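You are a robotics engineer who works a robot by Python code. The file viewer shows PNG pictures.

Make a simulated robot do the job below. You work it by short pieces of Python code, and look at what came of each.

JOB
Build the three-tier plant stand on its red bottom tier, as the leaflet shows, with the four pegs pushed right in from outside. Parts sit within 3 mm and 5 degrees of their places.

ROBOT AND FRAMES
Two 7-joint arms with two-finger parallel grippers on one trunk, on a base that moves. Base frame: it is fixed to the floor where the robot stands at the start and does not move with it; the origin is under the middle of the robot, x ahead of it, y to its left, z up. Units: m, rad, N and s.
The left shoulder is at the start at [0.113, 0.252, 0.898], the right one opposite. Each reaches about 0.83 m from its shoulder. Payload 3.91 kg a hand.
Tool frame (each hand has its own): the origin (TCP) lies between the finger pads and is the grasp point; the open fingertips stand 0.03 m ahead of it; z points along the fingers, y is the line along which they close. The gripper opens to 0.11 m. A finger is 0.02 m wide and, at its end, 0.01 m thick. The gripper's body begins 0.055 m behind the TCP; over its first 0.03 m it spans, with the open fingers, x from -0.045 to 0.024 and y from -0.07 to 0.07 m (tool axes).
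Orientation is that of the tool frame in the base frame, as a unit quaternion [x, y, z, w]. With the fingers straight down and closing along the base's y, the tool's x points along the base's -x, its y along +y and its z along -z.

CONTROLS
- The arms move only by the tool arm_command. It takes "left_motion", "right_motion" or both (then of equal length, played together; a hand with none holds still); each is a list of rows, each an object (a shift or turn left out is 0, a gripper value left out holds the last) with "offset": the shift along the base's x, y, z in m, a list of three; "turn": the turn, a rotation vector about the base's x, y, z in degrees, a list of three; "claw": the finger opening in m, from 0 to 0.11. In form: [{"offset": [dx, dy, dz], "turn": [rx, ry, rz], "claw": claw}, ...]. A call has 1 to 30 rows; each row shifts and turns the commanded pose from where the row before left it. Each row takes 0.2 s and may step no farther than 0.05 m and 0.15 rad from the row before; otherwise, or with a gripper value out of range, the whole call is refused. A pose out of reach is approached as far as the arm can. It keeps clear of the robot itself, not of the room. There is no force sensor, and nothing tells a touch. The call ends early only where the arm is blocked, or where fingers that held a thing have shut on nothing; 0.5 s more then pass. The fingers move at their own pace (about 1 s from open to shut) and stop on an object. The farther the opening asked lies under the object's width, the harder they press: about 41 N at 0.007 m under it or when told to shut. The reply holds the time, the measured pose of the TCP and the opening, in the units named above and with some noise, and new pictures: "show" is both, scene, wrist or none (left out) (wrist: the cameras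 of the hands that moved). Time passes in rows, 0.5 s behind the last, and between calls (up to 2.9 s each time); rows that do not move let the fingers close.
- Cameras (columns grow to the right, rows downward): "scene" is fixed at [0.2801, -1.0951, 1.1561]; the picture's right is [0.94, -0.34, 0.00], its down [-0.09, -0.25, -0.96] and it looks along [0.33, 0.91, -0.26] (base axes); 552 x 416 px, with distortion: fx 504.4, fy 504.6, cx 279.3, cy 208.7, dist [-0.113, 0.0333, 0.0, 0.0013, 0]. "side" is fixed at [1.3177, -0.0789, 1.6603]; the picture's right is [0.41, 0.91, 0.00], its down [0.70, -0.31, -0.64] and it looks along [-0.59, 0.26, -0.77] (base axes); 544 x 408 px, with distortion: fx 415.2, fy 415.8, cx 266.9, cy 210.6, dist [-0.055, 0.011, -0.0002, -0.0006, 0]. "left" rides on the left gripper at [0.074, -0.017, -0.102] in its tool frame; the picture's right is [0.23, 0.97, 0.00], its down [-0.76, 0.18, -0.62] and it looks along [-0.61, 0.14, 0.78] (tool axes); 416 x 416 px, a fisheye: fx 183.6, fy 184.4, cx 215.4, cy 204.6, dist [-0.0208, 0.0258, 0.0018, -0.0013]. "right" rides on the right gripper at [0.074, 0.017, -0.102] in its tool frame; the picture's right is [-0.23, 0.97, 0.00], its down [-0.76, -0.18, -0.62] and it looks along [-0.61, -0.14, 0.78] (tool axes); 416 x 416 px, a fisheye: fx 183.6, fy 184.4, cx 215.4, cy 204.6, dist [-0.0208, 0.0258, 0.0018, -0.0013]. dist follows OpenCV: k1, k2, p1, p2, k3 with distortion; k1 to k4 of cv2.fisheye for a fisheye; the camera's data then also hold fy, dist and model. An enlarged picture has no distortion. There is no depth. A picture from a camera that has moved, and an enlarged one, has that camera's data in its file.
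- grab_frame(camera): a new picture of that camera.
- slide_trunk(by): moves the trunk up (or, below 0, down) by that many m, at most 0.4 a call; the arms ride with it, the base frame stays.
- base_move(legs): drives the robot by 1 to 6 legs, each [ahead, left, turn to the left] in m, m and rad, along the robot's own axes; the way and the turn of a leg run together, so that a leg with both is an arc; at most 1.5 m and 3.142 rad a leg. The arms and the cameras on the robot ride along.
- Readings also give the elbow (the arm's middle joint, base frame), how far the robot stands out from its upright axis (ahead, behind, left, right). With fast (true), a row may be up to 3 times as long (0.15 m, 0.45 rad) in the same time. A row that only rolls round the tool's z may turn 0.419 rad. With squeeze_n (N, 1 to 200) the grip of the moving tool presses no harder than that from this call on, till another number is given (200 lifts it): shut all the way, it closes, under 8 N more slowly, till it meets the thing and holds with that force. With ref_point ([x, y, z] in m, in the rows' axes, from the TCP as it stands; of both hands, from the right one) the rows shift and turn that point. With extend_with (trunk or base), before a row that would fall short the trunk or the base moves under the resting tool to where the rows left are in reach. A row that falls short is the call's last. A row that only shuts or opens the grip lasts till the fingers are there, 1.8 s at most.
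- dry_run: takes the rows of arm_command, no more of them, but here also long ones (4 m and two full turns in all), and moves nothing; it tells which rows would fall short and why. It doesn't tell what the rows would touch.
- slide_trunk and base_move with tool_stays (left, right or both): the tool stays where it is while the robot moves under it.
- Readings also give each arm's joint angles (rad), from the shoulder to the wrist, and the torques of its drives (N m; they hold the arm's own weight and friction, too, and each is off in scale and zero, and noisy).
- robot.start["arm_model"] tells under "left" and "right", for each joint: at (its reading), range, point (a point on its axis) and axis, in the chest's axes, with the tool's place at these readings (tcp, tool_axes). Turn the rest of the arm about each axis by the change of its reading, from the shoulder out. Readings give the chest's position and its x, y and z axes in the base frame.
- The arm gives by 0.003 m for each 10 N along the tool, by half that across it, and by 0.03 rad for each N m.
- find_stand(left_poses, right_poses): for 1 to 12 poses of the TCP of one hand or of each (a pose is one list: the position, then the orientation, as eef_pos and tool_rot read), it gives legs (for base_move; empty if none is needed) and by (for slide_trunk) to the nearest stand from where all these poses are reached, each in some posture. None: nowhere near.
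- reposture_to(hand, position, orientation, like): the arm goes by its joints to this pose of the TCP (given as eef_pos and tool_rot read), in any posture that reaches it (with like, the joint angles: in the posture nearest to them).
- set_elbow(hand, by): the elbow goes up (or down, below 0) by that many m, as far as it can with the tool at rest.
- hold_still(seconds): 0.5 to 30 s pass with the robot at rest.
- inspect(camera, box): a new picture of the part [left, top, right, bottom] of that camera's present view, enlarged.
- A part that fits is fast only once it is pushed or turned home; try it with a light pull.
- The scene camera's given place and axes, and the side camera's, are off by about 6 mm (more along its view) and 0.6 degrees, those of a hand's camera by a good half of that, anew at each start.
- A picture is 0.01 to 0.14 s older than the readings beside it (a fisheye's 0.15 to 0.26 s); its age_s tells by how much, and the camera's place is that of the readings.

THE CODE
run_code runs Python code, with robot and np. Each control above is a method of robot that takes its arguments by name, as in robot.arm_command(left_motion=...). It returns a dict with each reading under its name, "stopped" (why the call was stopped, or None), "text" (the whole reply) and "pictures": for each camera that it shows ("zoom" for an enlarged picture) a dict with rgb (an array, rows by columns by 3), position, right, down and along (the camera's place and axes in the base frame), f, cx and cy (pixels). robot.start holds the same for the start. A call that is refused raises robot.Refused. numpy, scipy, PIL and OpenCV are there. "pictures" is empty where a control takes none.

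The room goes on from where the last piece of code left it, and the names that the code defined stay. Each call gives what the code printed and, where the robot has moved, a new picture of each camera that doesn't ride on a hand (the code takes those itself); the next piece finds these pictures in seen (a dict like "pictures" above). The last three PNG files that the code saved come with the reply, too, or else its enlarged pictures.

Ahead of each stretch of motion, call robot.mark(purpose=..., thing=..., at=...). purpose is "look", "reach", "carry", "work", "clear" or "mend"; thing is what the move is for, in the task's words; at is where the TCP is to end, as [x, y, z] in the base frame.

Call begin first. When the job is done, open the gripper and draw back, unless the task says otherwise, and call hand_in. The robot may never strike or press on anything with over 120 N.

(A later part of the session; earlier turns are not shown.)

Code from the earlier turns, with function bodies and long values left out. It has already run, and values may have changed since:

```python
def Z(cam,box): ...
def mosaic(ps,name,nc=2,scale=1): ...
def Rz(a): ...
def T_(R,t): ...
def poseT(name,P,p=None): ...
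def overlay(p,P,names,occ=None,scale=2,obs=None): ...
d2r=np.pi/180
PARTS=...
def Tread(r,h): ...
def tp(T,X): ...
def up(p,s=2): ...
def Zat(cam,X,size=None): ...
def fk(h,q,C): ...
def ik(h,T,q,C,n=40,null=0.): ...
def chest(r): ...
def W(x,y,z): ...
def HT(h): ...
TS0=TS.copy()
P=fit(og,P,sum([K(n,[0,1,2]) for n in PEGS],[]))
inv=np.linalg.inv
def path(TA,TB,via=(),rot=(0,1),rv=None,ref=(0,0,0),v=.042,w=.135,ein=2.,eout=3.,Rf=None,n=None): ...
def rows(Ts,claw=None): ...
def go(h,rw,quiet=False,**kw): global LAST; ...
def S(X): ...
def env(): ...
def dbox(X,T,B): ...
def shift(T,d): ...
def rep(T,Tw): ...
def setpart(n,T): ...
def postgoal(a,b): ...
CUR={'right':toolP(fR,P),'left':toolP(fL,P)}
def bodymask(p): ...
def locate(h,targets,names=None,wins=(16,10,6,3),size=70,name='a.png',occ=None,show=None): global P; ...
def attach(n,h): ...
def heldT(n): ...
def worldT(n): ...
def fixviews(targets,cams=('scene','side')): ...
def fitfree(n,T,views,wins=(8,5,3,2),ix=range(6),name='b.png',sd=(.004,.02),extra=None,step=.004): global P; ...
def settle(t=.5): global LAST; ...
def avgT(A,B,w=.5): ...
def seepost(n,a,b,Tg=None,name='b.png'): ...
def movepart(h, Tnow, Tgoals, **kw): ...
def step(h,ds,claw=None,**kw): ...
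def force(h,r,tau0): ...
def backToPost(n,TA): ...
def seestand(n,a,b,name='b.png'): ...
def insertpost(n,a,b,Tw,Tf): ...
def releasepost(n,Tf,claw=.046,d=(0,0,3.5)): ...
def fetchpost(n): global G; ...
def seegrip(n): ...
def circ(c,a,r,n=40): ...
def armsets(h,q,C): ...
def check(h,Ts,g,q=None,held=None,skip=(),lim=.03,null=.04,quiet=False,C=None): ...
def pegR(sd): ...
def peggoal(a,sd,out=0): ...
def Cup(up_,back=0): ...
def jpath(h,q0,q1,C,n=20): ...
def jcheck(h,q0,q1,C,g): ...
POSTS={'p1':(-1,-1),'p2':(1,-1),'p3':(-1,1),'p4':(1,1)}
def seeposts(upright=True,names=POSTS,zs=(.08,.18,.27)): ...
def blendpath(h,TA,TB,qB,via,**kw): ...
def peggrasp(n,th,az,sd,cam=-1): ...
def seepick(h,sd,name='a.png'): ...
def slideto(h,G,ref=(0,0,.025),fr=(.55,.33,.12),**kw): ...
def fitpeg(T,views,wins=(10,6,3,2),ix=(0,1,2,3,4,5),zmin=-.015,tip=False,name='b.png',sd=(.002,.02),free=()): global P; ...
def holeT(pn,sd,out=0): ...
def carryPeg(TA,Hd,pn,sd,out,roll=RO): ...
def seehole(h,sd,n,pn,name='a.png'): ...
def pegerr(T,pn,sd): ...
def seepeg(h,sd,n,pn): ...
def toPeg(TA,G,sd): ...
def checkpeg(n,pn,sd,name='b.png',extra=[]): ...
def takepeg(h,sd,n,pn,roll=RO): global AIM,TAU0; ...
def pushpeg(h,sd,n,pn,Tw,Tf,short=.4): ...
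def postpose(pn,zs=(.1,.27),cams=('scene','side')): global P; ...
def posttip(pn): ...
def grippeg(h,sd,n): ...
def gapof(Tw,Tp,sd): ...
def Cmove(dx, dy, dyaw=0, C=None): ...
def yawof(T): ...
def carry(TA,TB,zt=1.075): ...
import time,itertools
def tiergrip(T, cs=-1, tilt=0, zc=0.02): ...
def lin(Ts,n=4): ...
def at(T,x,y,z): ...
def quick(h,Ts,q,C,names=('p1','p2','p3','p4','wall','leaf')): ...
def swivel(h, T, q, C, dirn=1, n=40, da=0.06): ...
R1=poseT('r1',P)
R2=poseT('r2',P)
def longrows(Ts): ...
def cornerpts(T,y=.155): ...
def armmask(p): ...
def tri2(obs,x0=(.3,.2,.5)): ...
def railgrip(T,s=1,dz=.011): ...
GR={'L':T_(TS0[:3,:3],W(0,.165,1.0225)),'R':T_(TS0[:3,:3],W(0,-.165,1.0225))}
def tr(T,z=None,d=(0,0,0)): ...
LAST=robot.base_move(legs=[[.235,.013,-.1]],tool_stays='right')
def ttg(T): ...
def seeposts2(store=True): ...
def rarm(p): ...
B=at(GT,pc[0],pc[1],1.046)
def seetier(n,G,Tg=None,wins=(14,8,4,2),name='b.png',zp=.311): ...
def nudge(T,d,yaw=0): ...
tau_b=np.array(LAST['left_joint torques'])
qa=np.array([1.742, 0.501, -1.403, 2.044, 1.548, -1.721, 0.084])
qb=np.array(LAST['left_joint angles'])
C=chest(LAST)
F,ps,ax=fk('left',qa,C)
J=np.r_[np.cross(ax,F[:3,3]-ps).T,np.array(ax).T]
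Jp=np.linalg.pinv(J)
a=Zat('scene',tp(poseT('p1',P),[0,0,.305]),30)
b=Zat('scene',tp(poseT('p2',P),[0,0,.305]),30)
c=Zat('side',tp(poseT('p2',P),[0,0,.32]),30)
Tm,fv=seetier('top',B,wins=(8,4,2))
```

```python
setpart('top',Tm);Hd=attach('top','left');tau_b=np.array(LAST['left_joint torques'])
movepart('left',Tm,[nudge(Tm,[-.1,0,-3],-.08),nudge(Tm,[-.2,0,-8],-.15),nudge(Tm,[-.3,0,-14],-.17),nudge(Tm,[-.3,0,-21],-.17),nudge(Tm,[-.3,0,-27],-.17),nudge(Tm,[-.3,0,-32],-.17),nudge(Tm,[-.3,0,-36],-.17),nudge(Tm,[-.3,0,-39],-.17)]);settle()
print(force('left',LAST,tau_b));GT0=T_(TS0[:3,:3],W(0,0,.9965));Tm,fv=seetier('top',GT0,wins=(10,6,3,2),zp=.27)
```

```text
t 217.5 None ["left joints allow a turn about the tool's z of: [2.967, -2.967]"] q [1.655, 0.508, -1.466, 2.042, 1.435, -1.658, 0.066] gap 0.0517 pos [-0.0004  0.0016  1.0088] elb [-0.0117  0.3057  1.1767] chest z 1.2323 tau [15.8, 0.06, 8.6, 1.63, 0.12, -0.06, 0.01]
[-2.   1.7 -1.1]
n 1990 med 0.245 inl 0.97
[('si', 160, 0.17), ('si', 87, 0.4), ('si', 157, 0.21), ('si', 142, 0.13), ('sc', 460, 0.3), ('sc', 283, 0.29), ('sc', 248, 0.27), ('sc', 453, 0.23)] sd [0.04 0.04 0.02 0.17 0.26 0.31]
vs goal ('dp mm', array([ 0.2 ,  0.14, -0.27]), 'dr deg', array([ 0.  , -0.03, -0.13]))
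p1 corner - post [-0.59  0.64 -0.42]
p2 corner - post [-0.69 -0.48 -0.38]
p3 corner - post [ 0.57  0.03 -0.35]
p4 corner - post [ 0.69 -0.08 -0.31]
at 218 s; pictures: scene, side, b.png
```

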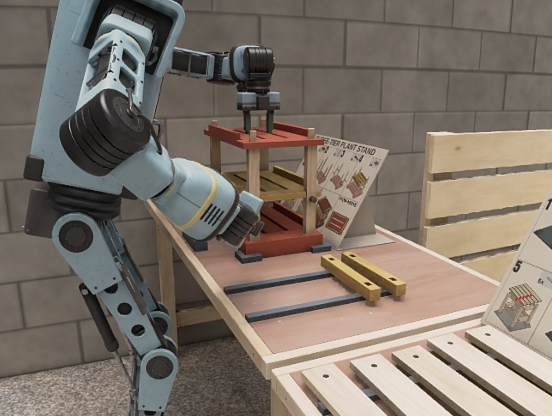

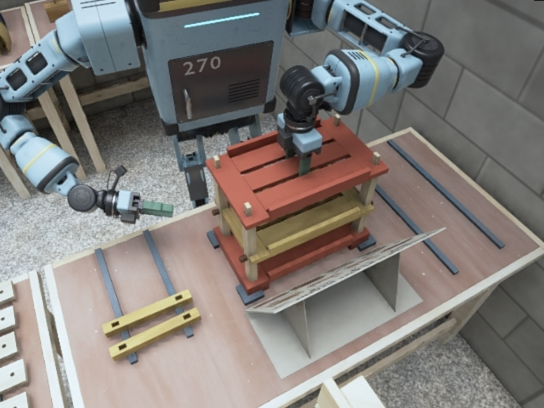

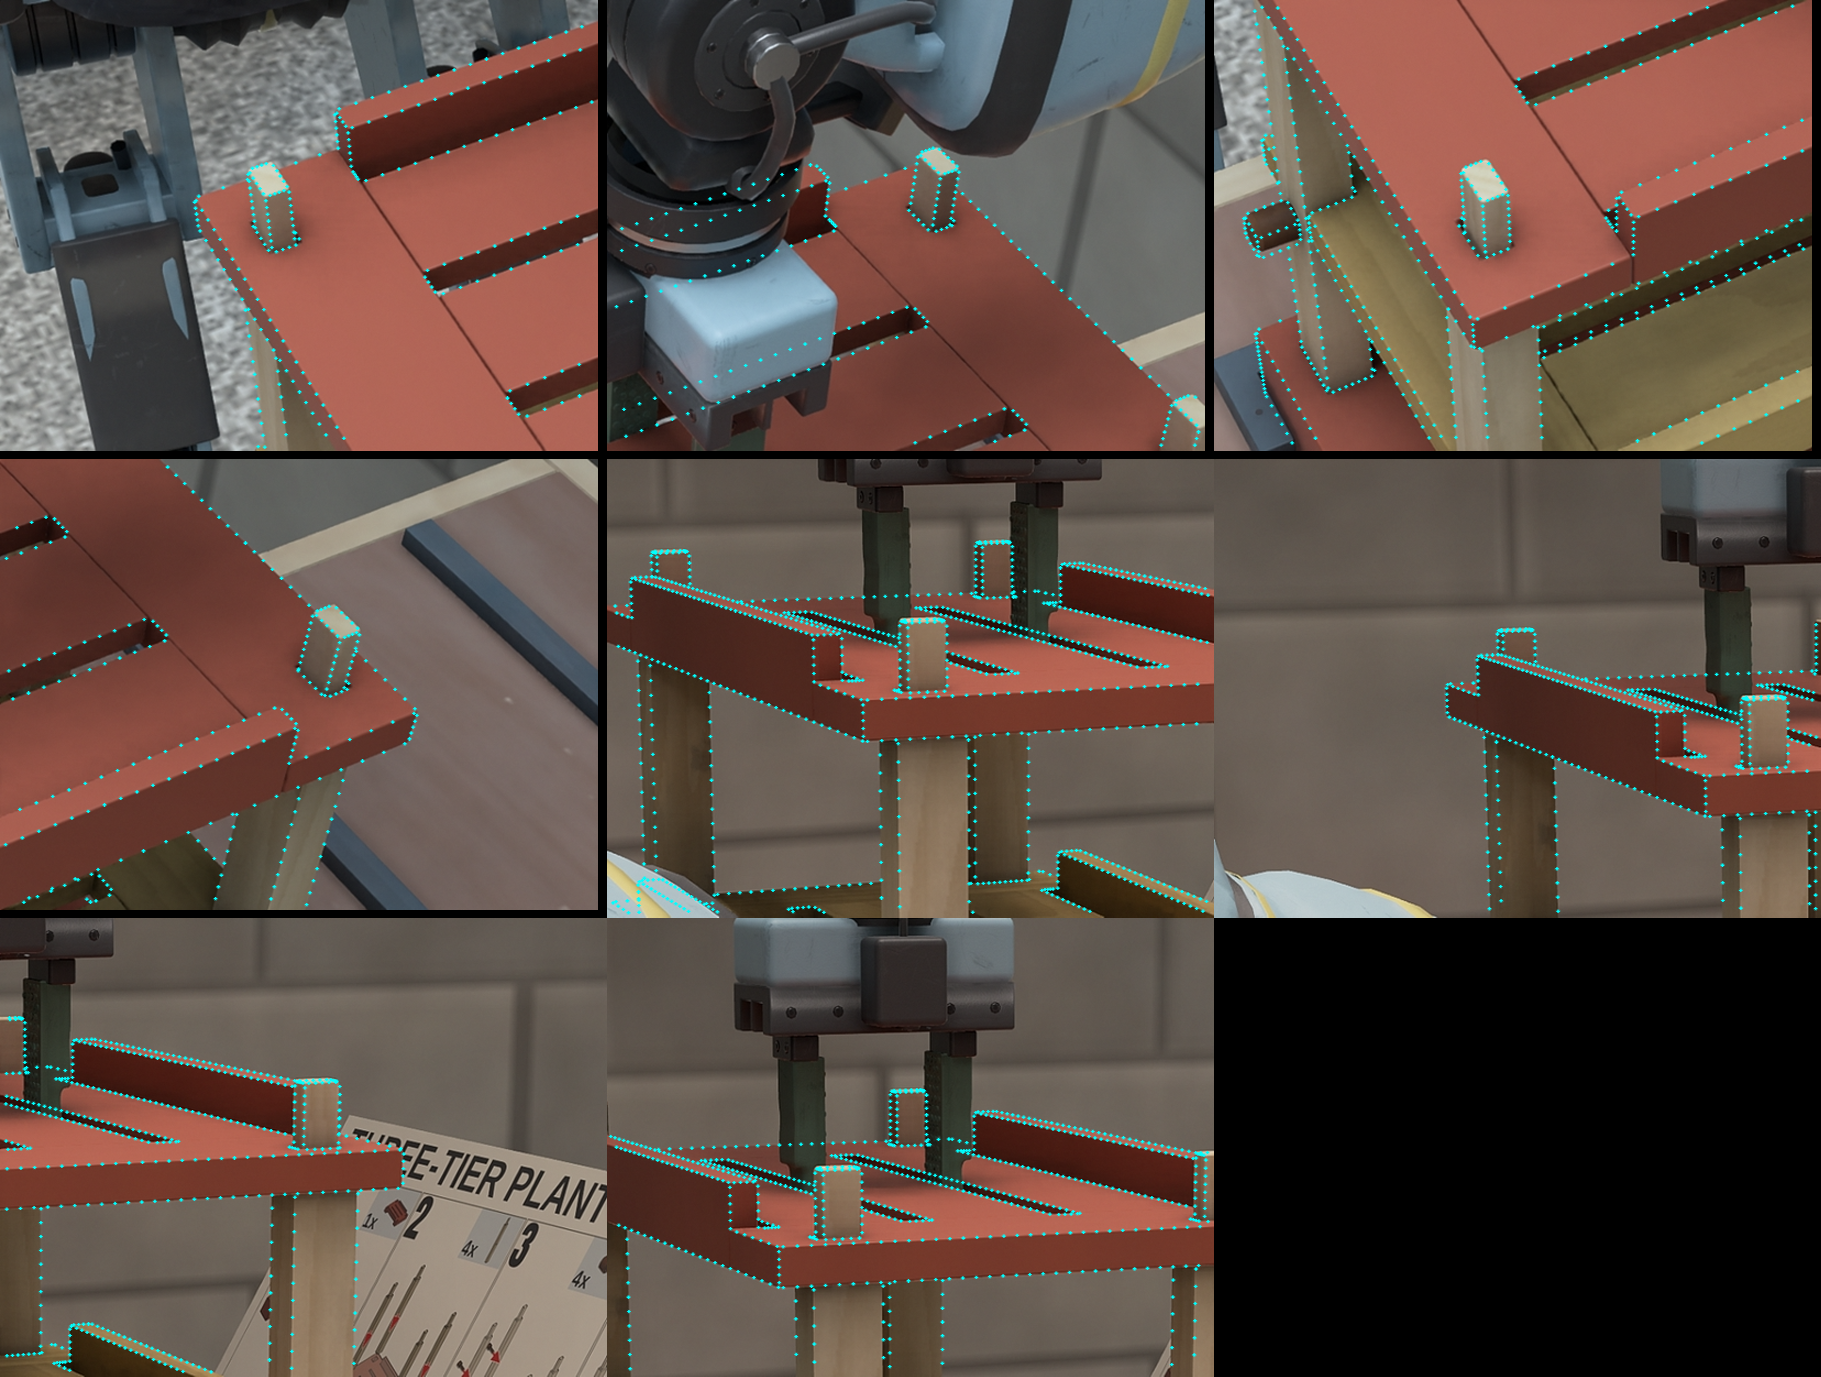

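```python
setpart('top',Tm)
robot.mark(purpose='clear',thing='red top tier',at=W(.03,.33,.9).tolist())
go('left',[{'claw':.0533}]+rows([shift(CUR['left'],[0,0,z]) for z in(0,.003,.008,.015,.023,.029)]))
CUR['left']=Tread(LAST,'left');CUR['right']=Tread(LAST,'right')
Tm,fv=seetier('top',GT0,wins=(8,4,2),zp=.27,name=None);setpart('top',Tm)
def Cmove(dx,dy,dyaw=0,C=None):
    C=chest(LAST) if C is None else C
    b=np.r_[LAST['robot x, y, heading'][:2],0];M=T_(np.eye(3),b+TS0[:3,:3]@np.array([dx,dy,0]))@T_(Rz(dyaw),[0,0,0])@T_(np.eye(3),-b)
    return M@C
E=env();C=chest(LAST);qR=np.array(LAST['right_joint angles'])
def railcarry(A,B):
    a=S(A[:3,3]);b=S(B[:3,3])
    return path(A,tr(B,1.066),via=[W(a[0],a[1],.85),W(a[0]*.6,-.39,1.0),W(a[0]*.2,-.29,1.08)]+([W(0,0,1.09)] if b[1]>0 else []),rot=(.1,.8))+lin([tr(B,1.066),B])
for dx,dy,dyaw in itertools.product((0,-.04,-.08),(0,),(.15,.22,.3)):
    C2=Cmove(dx,dy,dyaw);M=C2@inv(C)
    for s in(-1,1):
        A=railgrip(R1,s);A2=railgrip(R2,s);W0=inv(M)@tr(A,.82)
        a=quick('right',path(CUR['right'],W0,via=[W(-.11,-.38,.85)]),qR,C);q0=quick('right',lin([tr(A,.82),A]),a[0],C2)[0]
        BL=railgrip(GR['L'],-s);BR=railgrip(GR['R'],-s);Ts=railcarry(A,BL)+railcarry(A2,BL)[::-1]+railcarry(A2,BR)
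        for q_ in [q0]+swivel('right',A,q0,C2,1,n=12)[11:]:
            r=quick('right',Ts,q_,C2);print(dx,dyaw,s,'m%.2f'%a[1],np.round(q_,2),'m%.2f e%.3f c%d'%(r[1],r[2],r[3]*1000),r[4],'dq%.2f'%r[6])
```

```text
t 219.7 None ["left joints allow a turn about the tool's z of: [2.967, -2.967]"] q [1.696, 0.506, -1.422, 2.051, 1.496, -1.7, 0.079] gap 0.0526 pos [-0.0013  0.0007  1.0356] elb [-0.0077  0.308   1.1904] chest z 1.2322 tau [15.53, 0.25, 8.46, 1.0, 0.07, -0.09, 0.1]
n 2078 med 0.21 inl 0.98
[('si', 160, 0.2), ('si', 100, 0.15), ('si', 161, 0.19), ('si', 140, 0.16), ('sc', 482, 0.22), ('sc', 286, 0.25), ('sc', 271, 0.24), ('sc', 478, 0.22)] sd [0.04 0.04 0.02 0.16 0.25 0.3 ]
vs goal ('dp mm', array([-0.16,  0.16, -0.24]), 'dr deg', array([ 0.01, -0.03,  0.03]))
p1 corner - post [-0.49  0.44 -0.39]
p2 corner - post [-0.59 -0.23 -0.36]
p3 corner - post [-0.25 -0.17 -0.3 ]
p4 corner - post [-0.14  0.16 -0.26]
0 0.15 -1 m0.17 [ 0.78  0.95 -0.96  1.51  1.03 -1.24 -1.06] m0.00 e0.000 c81 (15, 6) dq0.16
0 0.15 -1 m0.17 [ 1.14  1.02 -1.5   1.51  1.21 -1.04 -0.95] m0.05 e0.000 c114 (26, 2) dq0.16
0 0.15 1 m0.16 [ 0.94  1.   -1.21  1.51  1.12 -1.15  2.14] m0.03 e0.000 c90 (30, 2) dq0.16
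0 0.15 1 m0.16 [ 1.32  1.02 -1.75  1.51  1.29 -0.95  2.23] m0.05 e0.000 c138 (26, 2) dq0.16
0 0.22 -1 m0.17 [ 0.69  1.05 -0.91  1.57  1.06 -1.19 -1.01] m0.00 e0.000 c79 (15, 6) dq0.16
0 0.22 -1 m0.17 [ 1.07  1.12 -1.46  1.57  1.2  -1.   -0.91] m0.13 e0.000 c107 (26, 2) dq0.16
0 0.22 1 m0.15 [ 0.87  1.1  -1.18  1.57  1.13 -1.1   2.19] m0.03 e0.000 c83 (39, 6) dq0.16
0 0.22 1 m0.15 [ 1.27  1.12 -1.73  1.57  1.27 -0.92  2.27] m0.14 e0.000 c131 (26, 2) dq0.16
0 0.3 -1 m0.17 [ 0.57  1.16 -0.87  1.64  1.09 -1.11 -0.95] m0.00 e0.000 c78 (15, 6) dq0.15
0 0.3 -1 m0.17 [ 0.98  1.23 -1.41  1.64  1.2  -0.95 -0.87] m0.11 e0.000 c96 (38, 6) dq0.15
0 0.3 1 m0.14 [ 0.77  1.2  -1.14  1.64  1.15 -1.03  2.24] m0.00 e0.000 c78 (17, 6) dq0.15
0 0.3 1 m0.14 [ 1.19  1.23 -1.69  1.64  1.25 -0.88  2.31] m0.23 e0.000 c122 (14, 4) dq0.15
-0.04 0.15 -1 m0.17 [ 0.88  0.86 -0.98  1.34  1.05 -1.26 -1.14] m0.00 e0.007 c87 (16, 6) dq0.18
-0.04 0.15 -1 m0.17 [ 1.21  0.93 -1.53  1.34  1.29 -1.05 -1.04] m0.01 e0.000 c123 (26, 2) dq0.17
-0.04 0.15 1 m0.16 [ 1.02  0.91 -1.22  1.34  1.16 -1.17  2.05] m0.00 e0.001 c103 (26, 2) dq0.17
-0.04 0.15 1 m0.16 [ 1.36  0.92 -1.77  1.34  1.39 -0.95  2.13] m0.02 e0.000 c142 (26, 2) dq0.17
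-0.04 0.22 -1 m0.17 [ 0.8   0.96 -0.93  1.41  1.07 -1.23 -1.1 ] m0.00 e0.000 c83 (15, 6) dq0.17
-0.04 0.22 -1 m0.17 [ 1.14  1.03 -1.48  1.41  1.28 -1.02 -1.  ] m0.11 e0.000 c113 (26, 2) dq0.17
-0.04 0.22 1 m0.15 [ 0.95  1.01 -1.19  1.42  1.17 -1.13  2.1 ] m0.06 e0.000 c91 (18, 6) dq0.17
-0.04 0.22 1 m0.15 [ 1.32  1.03 -1.74  1.42  1.36 -0.93  2.17] m0.12 e0.000 c136 (26, 2) dq0.17
-0.04 0.3 -1 m0.17 [ 0.68  1.07 -0.88  1.49  1.11 -1.17 -1.04] m0.00 e0.000 c76 (15, 6) dq0.16
-0.04 0.3 -1 m0.17 [ 1.06  1.14 -1.43  1.49  1.27 -0.98 -0.96] m0.16 e0.000 c101 (39, 6) dq0.16
-0.04 0.3 1 m0.15 [ 0.85  1.12 -1.14  1.49  1.19 -1.07  2.14] m0.02 e0.000 c79 (39, 6) dq0.16
-0.04 0.3 1 m0.15 [ 1.25  1.15 -1.7   1.49  1.34 -0.9   2.21] m0.23 e0.000 c126 (26, 2) dq0.16
-0.08 0.15 -1 m0.17 [ 0.99  0.76 -1.    1.14  1.07 -1.27 -1.24] m0.00 e0.047 c96 (25, 2) dq0.20
-0.08 0.15 -1 m0.17 [ 1.27  0.82 -1.55  1.14  1.36 -1.06 -1.15] m0.00 e0.042 c146 (26, 2) dq0.20
-0.08 0.15 1 m0.16 [ 1.1   0.8  -1.23  1.14  1.19 -1.18  1.95] m0.00 e0.044 c115 (25, 2) dq0.20
-0.08 0.15 1 m0.16 [ 1.39  0.81 -1.77  1.14  1.49 -0.97  2.  ] m0.00 e0.041 c165 (26, 2) dq0.20
-0.08 0.22 -1 m0.17 [ 0.9   0.86 -0.95  1.23  1.09 -1.25 -1.19] m0.00 e0.000 c87 (16, 6) dq0.18
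-0.08 0.22 -1 m0.17 [ 1.21  0.93 -1.5   1.23  1.35 -1.04 -1.11] m0.06 e0.000 c128 (26, 2) dq0.18
-0.08 0.22 1 m0.15 [ 1.03  0.91 -1.2   1.23  1.21 -1.15  2.  ] m0.04 e0.000 c106 (30, 2) dq0.18
-0.08 0.22 1 m0.15 [ 1.35  0.93 -1.75  1.23  1.46 -0.95  2.05] m0.06 e0.000 c144 (26, 2) dq0.18
-0.08 0.3 -1 m0.17 [ 0.79  0.98 -0.9   1.32  1.12 -1.21 -1.14] m0.00 e0.000 c82 (15, 6) dq0.17
-0.08 0.3 -1 m0.17 [ 1.13  1.05 -1.45  1.32  1.34 -1.01 -1.06] m0.19 e0.000 c112 (26, 2) dq0.17
-0.08 0.3 1 m0.15 [ 0.94  1.03 -1.15  1.32  1.23 -1.11  2.04] m0.06 e0.000 c93 (18, 6) dq0.17
-0.08 0.3 1 m0.15 [ 1.29  1.05 -1.7   1.32  1.44 -0.92  2.1 ] m0.20 e0.000 c133 (26, 2) dq0.17
at 220 s; pictures: scene, side, 1193_zoom.png, 1194_zoom.png, 1195_zoom.png
```

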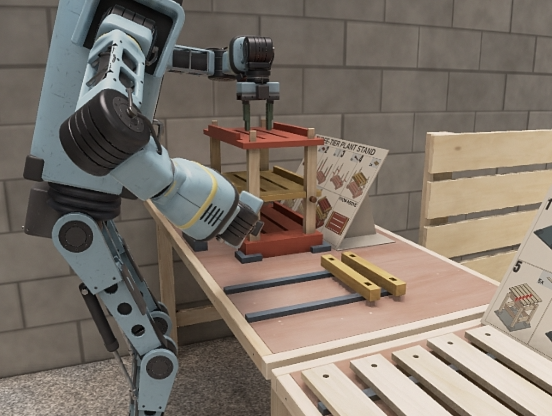

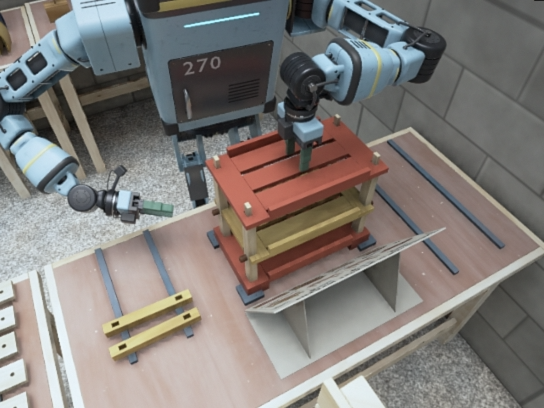

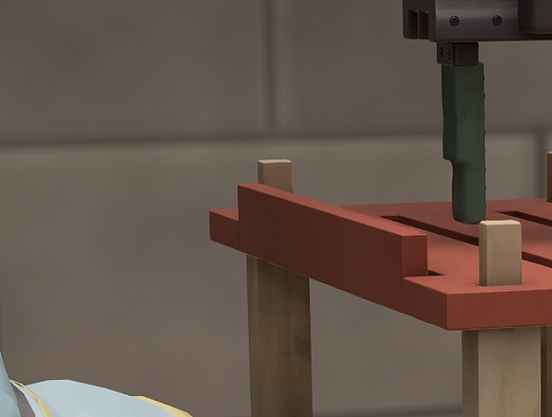

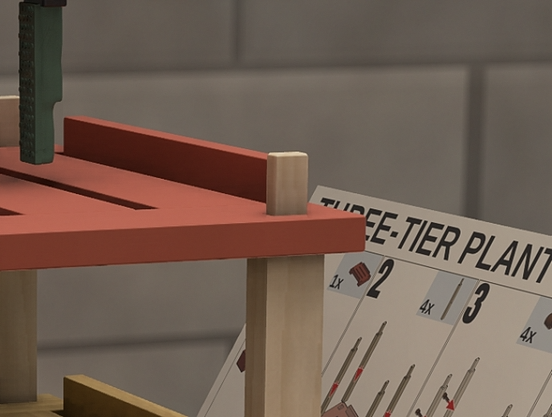

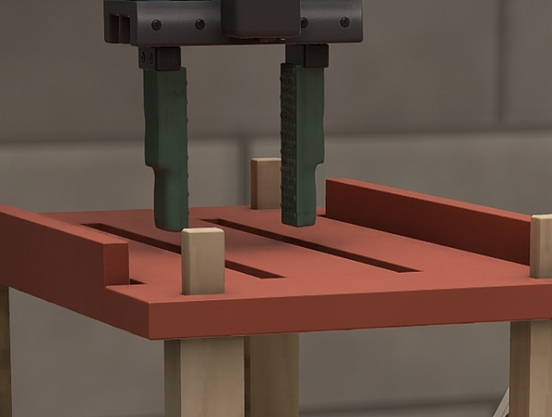

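```python
DX,DY,DYAW=-.05,.01,.3
C2=Cmove(DX,DY,DYAW);M=C2@inv(C);AR=railgrip(R1,1);W0=inv(M)@tr(AR,.815,(0,-.01,0));print(S(W0[:3,3]))
qLc=np.array(LAST['left_joint angles'])
for pk in [(.03,.33,.86),(.02,.35,.82),(-.02,.34,.82)]:
    PK=T_(CUR['left'][:3,:3],W(*pk));TsL=path(CUR['left'],PK,via=[W(0,.04,1.066),W(.005,.18,1.07),W(.01,.29,1.02)])
    ql=check('left',TsL,.053,null=0,lim=.07);w=[]
    for t in np.linspace(0,1,6):
        s_,ps=armsets('left',ql,Cmove(DX*t,DY*t,DYAW*t));w.append(round(min((dbox(X,*E['wall'])-r).min() for X,r in s_.values())*1000))
    print('wall',w,np.round(S((M@PK)[:3,3]),2))
TsR=path(CUR['right'],W0,via=[W(-.12,-.38,.85)]);qr=check('right',TsR,.044,null=0,lim=.07);print(np.round(check.qs,2))
qB=ik('right',W0,np.array([1.25,1.15,-1.7,1.49,1.34,-.9,2.21]),C,null=0)[0]
TsR2=blendpath('right',CUR['right'],W0,qB,via=[W(-.12,-.38,.85)]);qr=check('right',TsR2,.044,null=0,lim=.07)
Cb=C;jcheck('right',qR,qB,C,.044)
```

```text
[-0.0484 -0.5726  0.815 ]
13 rows; margin 0.27 (6, 4) err 0.0 q [ 1.32  1.32 -1.54  1.93  1.27 -1.18 -0.78] elbow [-0.19  0.51  1.17] {'fing-top': (9, 0), 'fing-p3': (42, 5), 'fing-p4': (33, 5)}
wall [86, 74, 63, 55, 48, 44] [-0.15  0.45  0.86]
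14 rows; margin 0.27 (6, 4) err 0.0 q [ 1.26  1.32 -1.59  1.86  1.24 -1.07 -0.82] elbow [-0.19  0.51  1.17] {'fing-top': (9, 0), 'fing-p3': (42, 5), 'fing-p4': (33, 5)}
wall [86, 74, 63, 55, 49, 45] [-0.16  0.46  0.82]
14 rows; margin 0.27 (6, 4) err 0.0 q [ 1.23  1.38 -1.62  2.    1.15 -1.05 -0.72] elbow [-0.21  0.52  1.17] {'fing-top': (9, 0), 'fing-p3': (42, 5), 'fing-p4': (33, 5), 'body-top': (69, 9)}
wall [77, 66, 57, 50, 45, 42] [-0.2   0.44  0.82]
15 rows; margin 0.14 (2, 5) err 0.0001 q [ 0.88  1.23 -1.04  1.59  1.26 -1.2   2.11] elbow [-0.33 -0.61  1.12] {}
[[-0.15  1.13 -0.47  1.95  2.7  -0.61 -0.17]
 [-0.15  1.16 -0.45  1.94  2.71 -0.6  -0.14]
 [-0.14  1.25 -0.46  1.98  2.73 -0.5  -0.04]
 [-0.11  1.33 -0.51  2.01  2.72 -0.38  0.08]
 [ 0.01  1.41 -0.63  2.05  2.64 -0.28  0.27]
 [ 0.27  1.47 -0.89  2.07  2.35 -0.2   0.67]
 [ 0.54  1.49 -1.13  2.09  1.77 -0.21  1.34]
 [ 0.6   1.49 -1.14  2.1   1.41 -0.31  1.79]
 [ 0.64  1.48 -1.12  2.09  1.28 -0.45  2.  ]
 [ 0.67  1.46 -1.1   2.07  1.23 -0.61  2.12]
 [ 0.71  1.42 -1.08  2.03  1.22 -0.76  2.19]
 [ 0.75  1.38 -1.06  1.97  1.22 -0.91  2.23]
 [ 0.8   1.33 -1.05  1.88  1.22 -1.05  2.25]
 [ 0.85  1.27 -1.05  1.75  1.24 -1.16  2.21]
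 [ 0.87  1.24 -1.04  1.64  1.25 -1.2   2.15]
 [ 0.88  1.23 -1.04  1.59  1.26 -1.2   2.11]]
16 rows; margin 0.17 (0, 5) err 0.0002 q [ 0.86  1.22 -1.01  1.59  1.26 -1.21  2.1 ] elbow [-0.33 -0.61  1.12] {}
joint path {'hand-table': (52, 19), 'hand-r1': (66, 27)} [array([-0.15, -0.31,  0.85]), array([-0.14, -0.31,  0.83]), array([-0.13, -0.33,  0.8 ]), array([-0.11, -0.39,  0.79]), array([-0.08, -0.47,  0.79]), array([-0.05, -0.57,  0.82])]
at 220 s; pictures: none, as the robot has not moved
```

```python
PRE=tr(AR,.81,(-.005,0,0));PK=T_(CUR['left'][:3,:3],W(-.02,.40,.87))
TsR=path(CUR['right'],PRE,via=[W(-.09,-.385,.85)]);qr=check('right',TsR,.044,null=0,lim=.07)
TsL=path(CUR['left'],PK,via=[W(0,.04,1.066),W(0,.18,1.07),W(-.005,.31,1.02)],n=len(TsR)-1);ql=check('left',TsL,.053,null=0,lim=.07)
print(len(TsR),len(TsL));w=[]
for t in np.linspace(0,1,8):
    Ct=Cmove(DX*t,DY*t,DYAW*t);ql,e1=ik('left',PK,ql,Ct,null=0);qr,e2=ik('right',PRE,qr,Ct,null=0)
    s_,ps=armsets('left',ql,Ct);w.append(round(min((dbox(X,*E['wall'])-r).min() for X,r in s_.values())*1000))
print(w,np.round(ql,2),np.round(qr,2),e1,e2)
A2=railgrip(R2,1);BL=railgrip(GR['L'],-1);BR=railgrip(GR['R'],-1);TsAll=lin([PRE,AR])+railcarry(AR,BL)+railcarry(A2,BL)[::-1]+railcarry(A2,BR)
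for q_ in [qr]+swivel('right',PRE,qr,C2,1,n=20)[3::4]:
    r=quick('right',TsAll,q_,C2);print(np.round(q_,2),np.round(S(fk('right',q_,C2)[1][3]),3),'m%.2f e%.3f c%d'%(r[1],r[2],r[3]*1000),r[4],'dq%.2f'%r[6])
print(robot.dry_run(left_motion=rows(TsL),right_motion=rows(TsR))['text'])
```

```text
14 rows; margin 0.17 (1, 5) err 0.0002 q [ 1.14  0.89 -1.26  1.54  1.15 -1.33  2.11] elbow [-0.23 -0.55  1.09] {'fing-r1': (44, 14), 'fing-r2': (48, 14)}
14 rows; margin 0.24 (6, 4) err 0.0 q [ 1.31  1.55 -1.59  2.    1.31 -1.09 -0.94] elbow [-0.26  0.53  1.21] {'fing-top': (9, 0), 'fing-p4': (38, 5), 'fing-p3': (37, 5), 'upper-wall': (61, 14)}
15 15
[61, 61, 62, 64, 68, 73, 79, 86] [ 1.45  0.95 -1.52  1.58  1.34 -1.3  -1.09] [ 0.99  1.24 -1.2   1.62  1.28 -1.15  2.16] 8.051698821545854e-06 3.647520300737087e-06
[ 0.99  1.24 -1.2   1.62  1.28 -1.15  2.16] [-0.208 -0.555  1.134] m0.07 e0.000 c85 (41, 6) dq0.15
[ 1.13  1.25 -1.39  1.62  1.32 -1.1   2.17] [-0.202 -0.555  1.146] m0.16 e0.000 c100 (42, 6) dq0.15
[ 1.28  1.26 -1.57  1.62  1.35 -1.05  2.19] [-0.195 -0.554  1.157] m0.25 e0.000 c117 (42, 6) dq0.15
[ 1.42  1.25 -1.75  1.62  1.39 -1.01  2.2 ] [-0.187 -0.552  1.169] m0.26 e0.000 c136 (29, 2) dq0.15
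[ 1.56  1.24 -1.93  1.62  1.43 -0.96  2.21] [-0.18 -0.55  1.18] m0.26 e0.000 c154 (31, 2) dq0.15
[ 1.7   1.22 -2.12  1.62  1.48 -0.9   2.21] [-0.171 -0.546  1.193] m0.25 e0.000 c163 (31, 2) dq0.15
every row is in reach
at 220 s; pictures: scene, side
```

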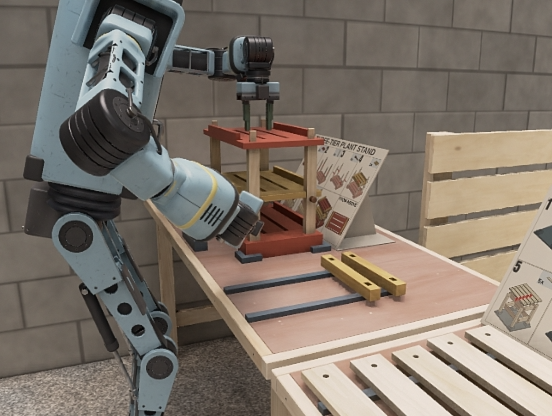

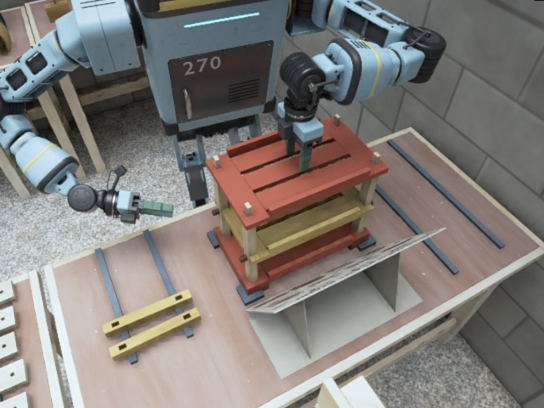

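```python
robot.mark(purpose='reach',thing='first yellow rail',at=AR[:3,3].tolist())
LAST=robot.arm_command(left_motion=rows(TsL),right_motion=rows(TsR));print(LAST['stopped'],LAST['left_joint angles'],LAST['right_joint angles'])
assert LAST['stopped'] is None
LAST=robot.base_move(legs=[[-.05,.012,.31]],tool_stays='both');print(LAST['text'])
assert LAST['stopped'] is None
for h in('left','right'): CUR[h]=Tread(LAST,h)
C=chest(LAST);qr=np.array(LAST['right_joint angles']);print(rep(CUR['right'],AR))
TsAll=lin([CUR['right'],AR])+TsAll[3:]
for q_ in [qr]+swivel('right',CUR['right'],qr,C,1,n=16)[3::4]:
    r=quick('right',TsAll,q_,C);print(np.round(q_,2),np.round(S(fk('right',q_,C)[1][3]),3),'m%.2f e%.3f c%d'%(r[1],r[2],r[3]*1000),r[4],'dq%.2f'%r[6])
```

```text
None [1.255, 1.552, -1.527, 2.002, 1.312, -1.089, -0.939] [1.042, 0.859, -1.096, 1.536, 1.089, -1.4, 2.061]
time_s: 226.1
left_eef_pos: [0.6554, 0.6646, 0.8711]
left_tool_rot: [0.679, 0.734, 0.002, 0.002]
left_finger_gap: 0.0526
left_joint angles: [1.461, 0.925, -1.543, 1.562, 1.342, -1.3, -1.091]
left_joint torques: [15.48, 3.76, 7.85, 2.44, -0.07, -0.04, 0.18]
left_elbow: [0.3712, 0.7526, 1.1513]
right_eef_pos: [0.7756, -0.1584, 0.809]
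right_tool_rot: [0.687, 0.727, -0.001, -0.001]
right_finger_gap: 0.0443
right_joint angles: [0.813, 1.223, -0.984, 1.609, 1.239, -1.203, 2.128]
right_joint torques: [8.22, 13.21, 6.47, 2.66, -0.05, -0.03, 0.04]
right_elbow: [0.5293, -0.2979, 1.1183]
trunk travel left (down, up): [-0.481, 0.033]
robot x, y, heading: [0.2718, 0.2057, 0.264]
stands out: [0.549, 0.28, 0.568, 0.625]
chest position: [0.2824, 0.21, 1.2336]
chest axes: [[0.9328, 0.2523, -0.2573], [-0.2611, 0.9653, -0.0001], [0.2484, 0.0673, 0.9663]]
('dp mm', array([-2.35,  2.78, 61.88]), 'dr deg', array([0.01, 0.16, 0.44]))
[ 0.81  1.22 -0.98  1.61  1.24 -1.2   2.13] [-0.212 -0.552  1.121] m0.00 e0.000 c73 (20, 6) dq0.15
[ 0.95  1.24 -1.17  1.61  1.28 -1.15  2.15] [-0.205 -0.552  1.134] m0.05 e0.000 c81 (41, 6) dq0.15
[ 1.09  1.26 -1.35  1.61  1.32 -1.1   2.17] [-0.198 -0.552  1.146] m0.13 e0.000 c95 (41, 6) dq0.15
[ 1.23  1.27 -1.53  1.61  1.35 -1.05  2.18] [-0.191 -0.552  1.157] m0.23 e0.000 c112 (42, 6) dq0.15
[ 1.38  1.26 -1.71  1.61  1.39 -1.01  2.19] [-0.184 -0.55   1.168] m0.29 e0.000 c131 (29, 2) dq0.15
at 226 s; pictures: scene, side
```

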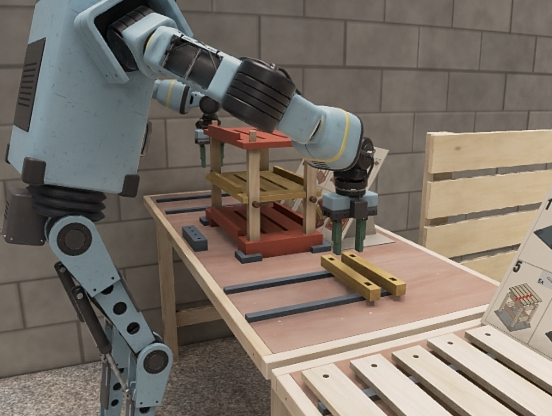

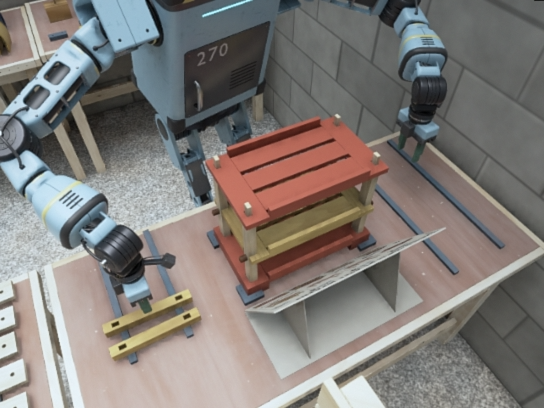

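```python
LAST=robot.set_elbow(hand='right',by=.05);print(LAST['stopped'],LAST['right_joint angles'],S(LAST['right_elbow']));settle()
def rtg(T): return [tp(T,[x,0,-.005]) for x in(.09,.05,0,-.08)]
vs,f=locate('right',rtg(R1)+rtg(R2)[:3],names=['r1','r2'],wins=(30,16,8,4))
print(rep(CUR['right'],AR))
key=[CUR['right'],AR,tr(AR,.9)]+railcarry(AR,BL)[8::3]+[BL,tr(BL,1.08),tr(BR,1.08),tr(A2,1.0,(-.04,0,0)),A2,tr(A2,1.0,(-.04,0,0)),tr(BR,1.08),BR]
print(robot.dry_run(right_motion=longrows(key))['text'])
```

```text
None [1.344, 1.267, -1.663, 1.611, 1.381, -1.023, 2.182] [-0.1861 -0.5499  1.1647]
n 410 med 0.493 inl 0.72
v55 [-0.59  0.19  1.88  1.91  0.73  1.12] sd [0.31 0.28 0.14 1.4  1.37 1.1 ]
('dp mm', array([-2.25,  1.99, 60.92]), 'dr deg', array([0.1 , 0.05, 0.48]))
every row is in reach
at 228 s; pictures: scene, side, a.png
```

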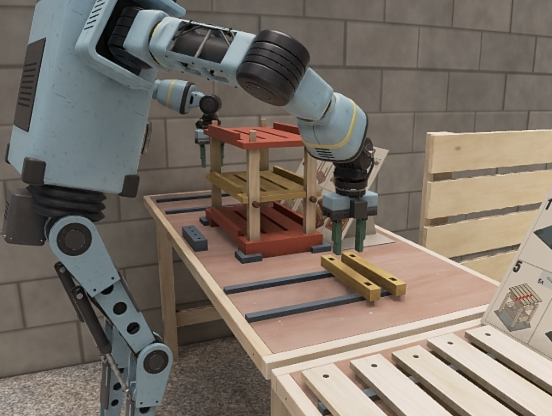

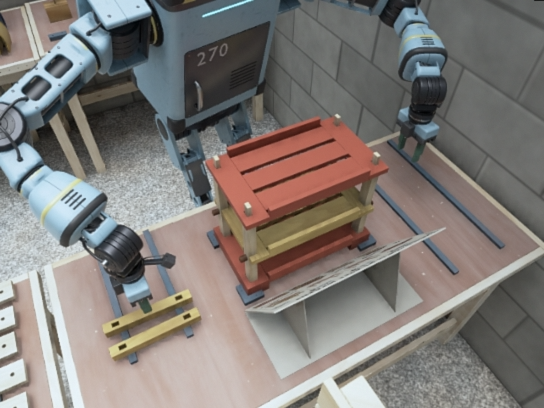

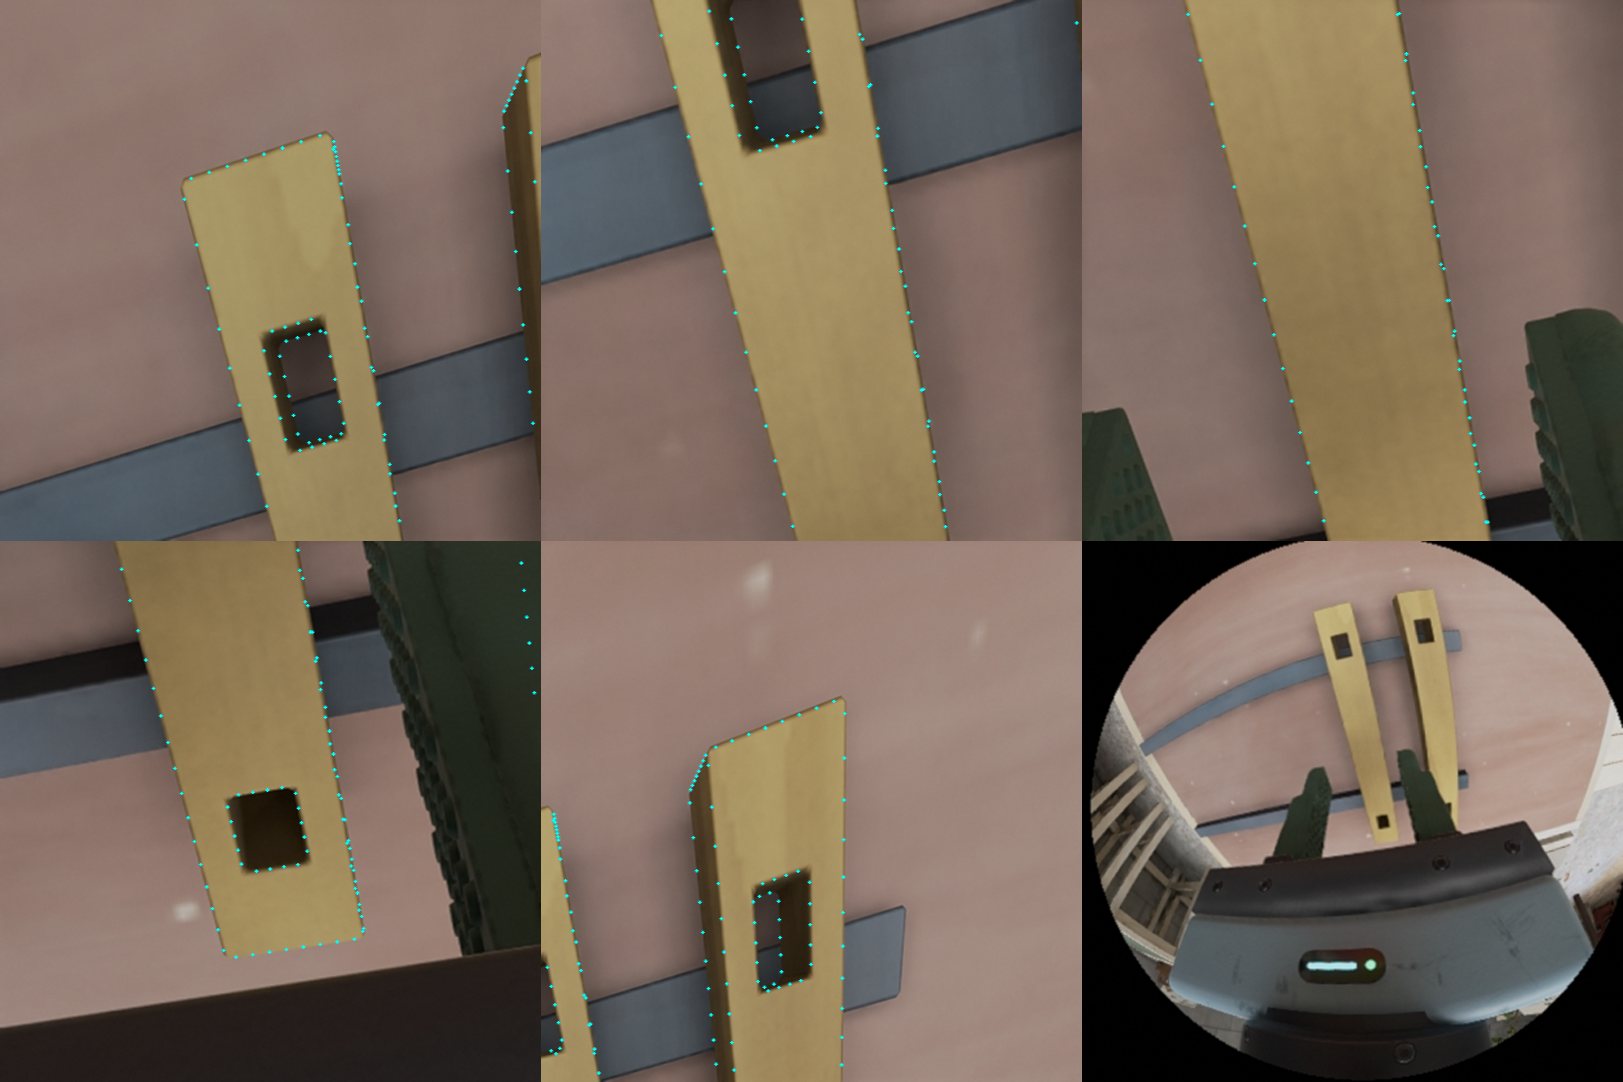

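```python
Ts=path(CUR['right'],AR,via=[shift(AR,[0,0,.025])[:3,3]],v=.02,rot=(0,.6));check('right',Ts,.044,null=0,lim=.04)
go('right',rows(Ts)+[{'claw':0.}]);CUR['right']=AR
Hd=attach('r1','right')
def tiptarget(names,z):
    t=np.array([tp(poseT(n,P),[0,0,.311]) for n in names]);x=t[0]-t[1];x[2]=0;x/=np.linalg.norm(x);zz=np.array([0,0,1.])
    return T_(np.stack([x,np.cross(zz,x),zz],1),np.r_[t.mean(0)[:2],z])
GL=tiptarget(('p3','p4'),1.0222);B=tr(GL,1.056)
Tp_=path(R1,B,via=[W(.043,-.43,.80),W(.03,-.40,.96),W(.012,-.32,1.058),W(0,-.2,1.076),W(0,0,1.076),W(0,.125,1.07)],v=.04,ein=3,eout=4,rot=(.12,.75))
Ts=[T@inv(Hd) for T in Tp_];check('right',Ts[:-5],.026,null=0,held=('r1',Hd),lim=.05);check('right',Ts,.026,null=0,held=('r1',Hd),lim=.05)
print(robot.dry_run(right_motion=rows(Ts))['text'])
f=robot.grab_frame(camera='right')['pictures']['right'];mosaic([up(f,1.5)],'a.png',nc=1)
```

```text
5 rows; margin 0.82 (0, 7) err 0.0001 q [ 1.24  1.16 -1.7   1.44  1.38 -0.89  2.15] elbow [-0.17 -0.53  1.14] {'fing-r1': (9, 3), 'fing-r2': (13, 5), 'fing-table': (19, 5)}
t 230.1 None ["right joints allow a turn about the tool's z of: [0.873, -5.061]"] q [1.232, 1.161, -1.67, 1.445, 1.382, -0.902, 2.15] gap 0.0251 pos [ 0.0457 -0.4293  0.7501] elb [-0.1704 -0.5298  1.1351] chest z 1.2326 tau [8.79, 9.15, 5.38, 1.08, -0.04, -0.06, 0.05]
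22 rows; margin 0.28 (18, 6) err 0.0 q [ 1.83  0.3  -1.42  1.7   1.59 -1.71  1.6 ] elbow [-0.02 -0.27  1.23] {'fing-r2': (20, 0), 'fing-table': (19, 0), 'held-r2': (30, 0), 'held-table': (12, 0), 'held-top': (34, 22), 'held-p1': (24, 15), 'held-p2': (27, 17)}
27 rows; margin 0.28 (18, 6) err 0.0 q [ 1.83 -0.12 -1.47  1.2   1.53 -1.66  1.51] elbow [-0.05 -0.14  1.23] {'fing-r2': (20, 0), 'fing-table': (19, 0), 'held-r2': (30, 0), 'held-table': (12, 0), 'held-top': (24, 25), 'held-p1': (24, 15), 'held-p2': (27, 17), 'held-p3': (9, 27), 'held-p4': (9, 27), 'fing-top': (41, 27)}
every row is in reach
at 230 s; pictures: scene, side, a.png
```

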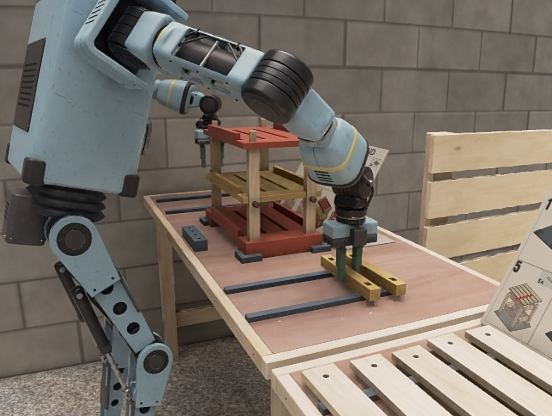

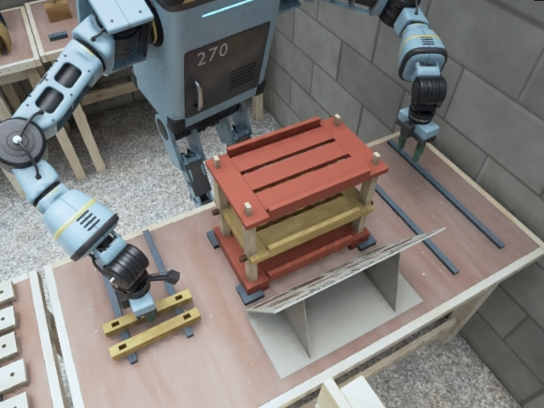

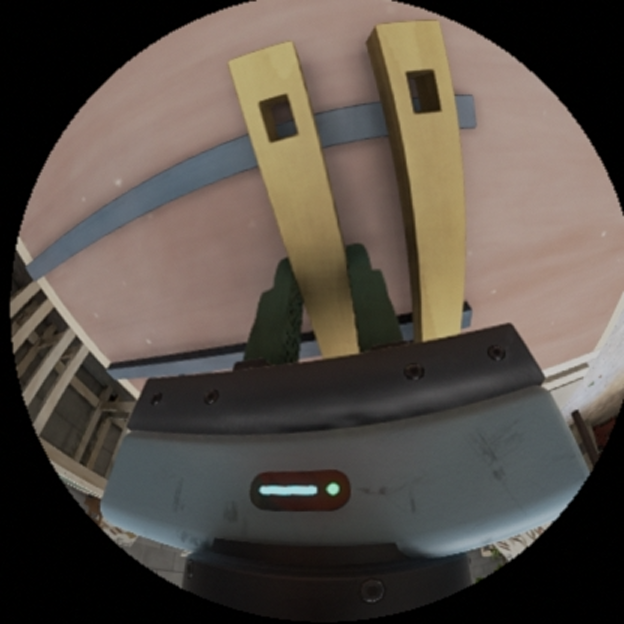

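```python
robot.mark(purpose='carry',thing='first yellow rail',at=(GL@inv(Hd))[:3,3].tolist())
go('right',rows(Ts));CUR['right']=Ts[-1];settle()
def armmask(p,hands=('right',)):
    return rarm(p)
def seerail(n,pns,wins=(14,8,4,2),Tg=None,posts=False,hand=True):
    Tg=worldT(n) if Tg is None else Tg
    fv=fixviews([tp(Tg,[x,0,-.02]) for x in(.07,-.07)],('side','scene'))
    for p in fv: p['mask']=p['mask']|rarm(p)
    Tm=fitfree(n,Tg,fv,wins=wins,name=None)
    old=PARTS[n];setpart(n,Tm)
    ims=[overlay(p,P,[m for m in PARTS if len(PARTS[m])==2],scale=1.1) for p in fv]
    if posts:
        for pn in pns:
            g=postgoal(*POSTS[pn]);v=fixviews([tp(g,[0,0,z]) for z in(.09,.2,.28)])
            for p in v: p['mask']=p['mask']|rarm(p)
            T=fitfree(pn,poseT(pn,P),v,wins=(6,4,2),name=None);setpart(pn,T);print(pn,'tip',np.round((S(tp(T,[0,0,.311]))-S(tp(g,[0,0,.311])))*1000,2))
    if len(old)==3: attach(n,old[2])
    for x,pn in zip((.08,-.08),pns): print(pn,'hole - tip',np.round((S(tp(Tm,[x,0,-.026]))-S(tp(poseT(pn,P),[0,0,.311])))*1000,2))
    print(rep(Tm,tiptarget(pns,1.0222)))
    if hand: ims.append(up(Z('right',[150,45,220,115]),1.1))
    mosaic(ims,'a.png',nc=3);return Tm
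Tm=seerail('r1',('p3','p4'),posts=True)
```

```text
t 235.9 None ["right joints allow a turn about the tool's z of: [1.396, -4.363]"] q [1.826, -0.113, -1.47, 1.197, 1.529, -1.662, 1.511] gap 0.0251 pos [0.0002 0.1648 1.0667] elb [-0.049  -0.1399  1.2331] chest z 1.233 tau [14.96, 0.93, 6.95, 0.72, -0.09, 0.01, 0.04]
n 471 med 0.207 inl 0.9
[('si', 109, 0.12), ('si', 106, 0.16), ('sc', 131, 0.35), ('sc', 125, 0.38)] sd [0.11 0.08 0.06 3.76 0.81 1.07]
n 150 med 0.172 inl 0.97
[('sc', 35, 0.13), ('sc', 39, 0.14), ('sc', 48, 0.26), ('si', 14, 0.17), ('si', 14, 0.14)] sd [0.64 2.83 0.28 9.61 2.25 8.82]
p3 tip [-0.01 -0.19  0.72]
n 264 med 0.106 inl 0.97
[('sc', 19, 0.08), ('sc', 36, 0.13), ('sc', 47, 0.29), ('si', 57, 0.08), ('si', 60, 0.1), ('si', 45, 0.07)] sd [0.27 0.28 0.27 1.26 1.1  5.74]
p4 tip [-0.03  0.13  0.74]
p3 hole - tip [0.41 0.44 5.72]
p4 hole - tip [ 0.43 -0.47  5.68]
('dp mm', array([ 0.42, -0.28, 31.7 ]), 'dr deg', array([ 0.59,  0.  , -0.33]))
at 236 s; pictures: scene, side, a.png
```

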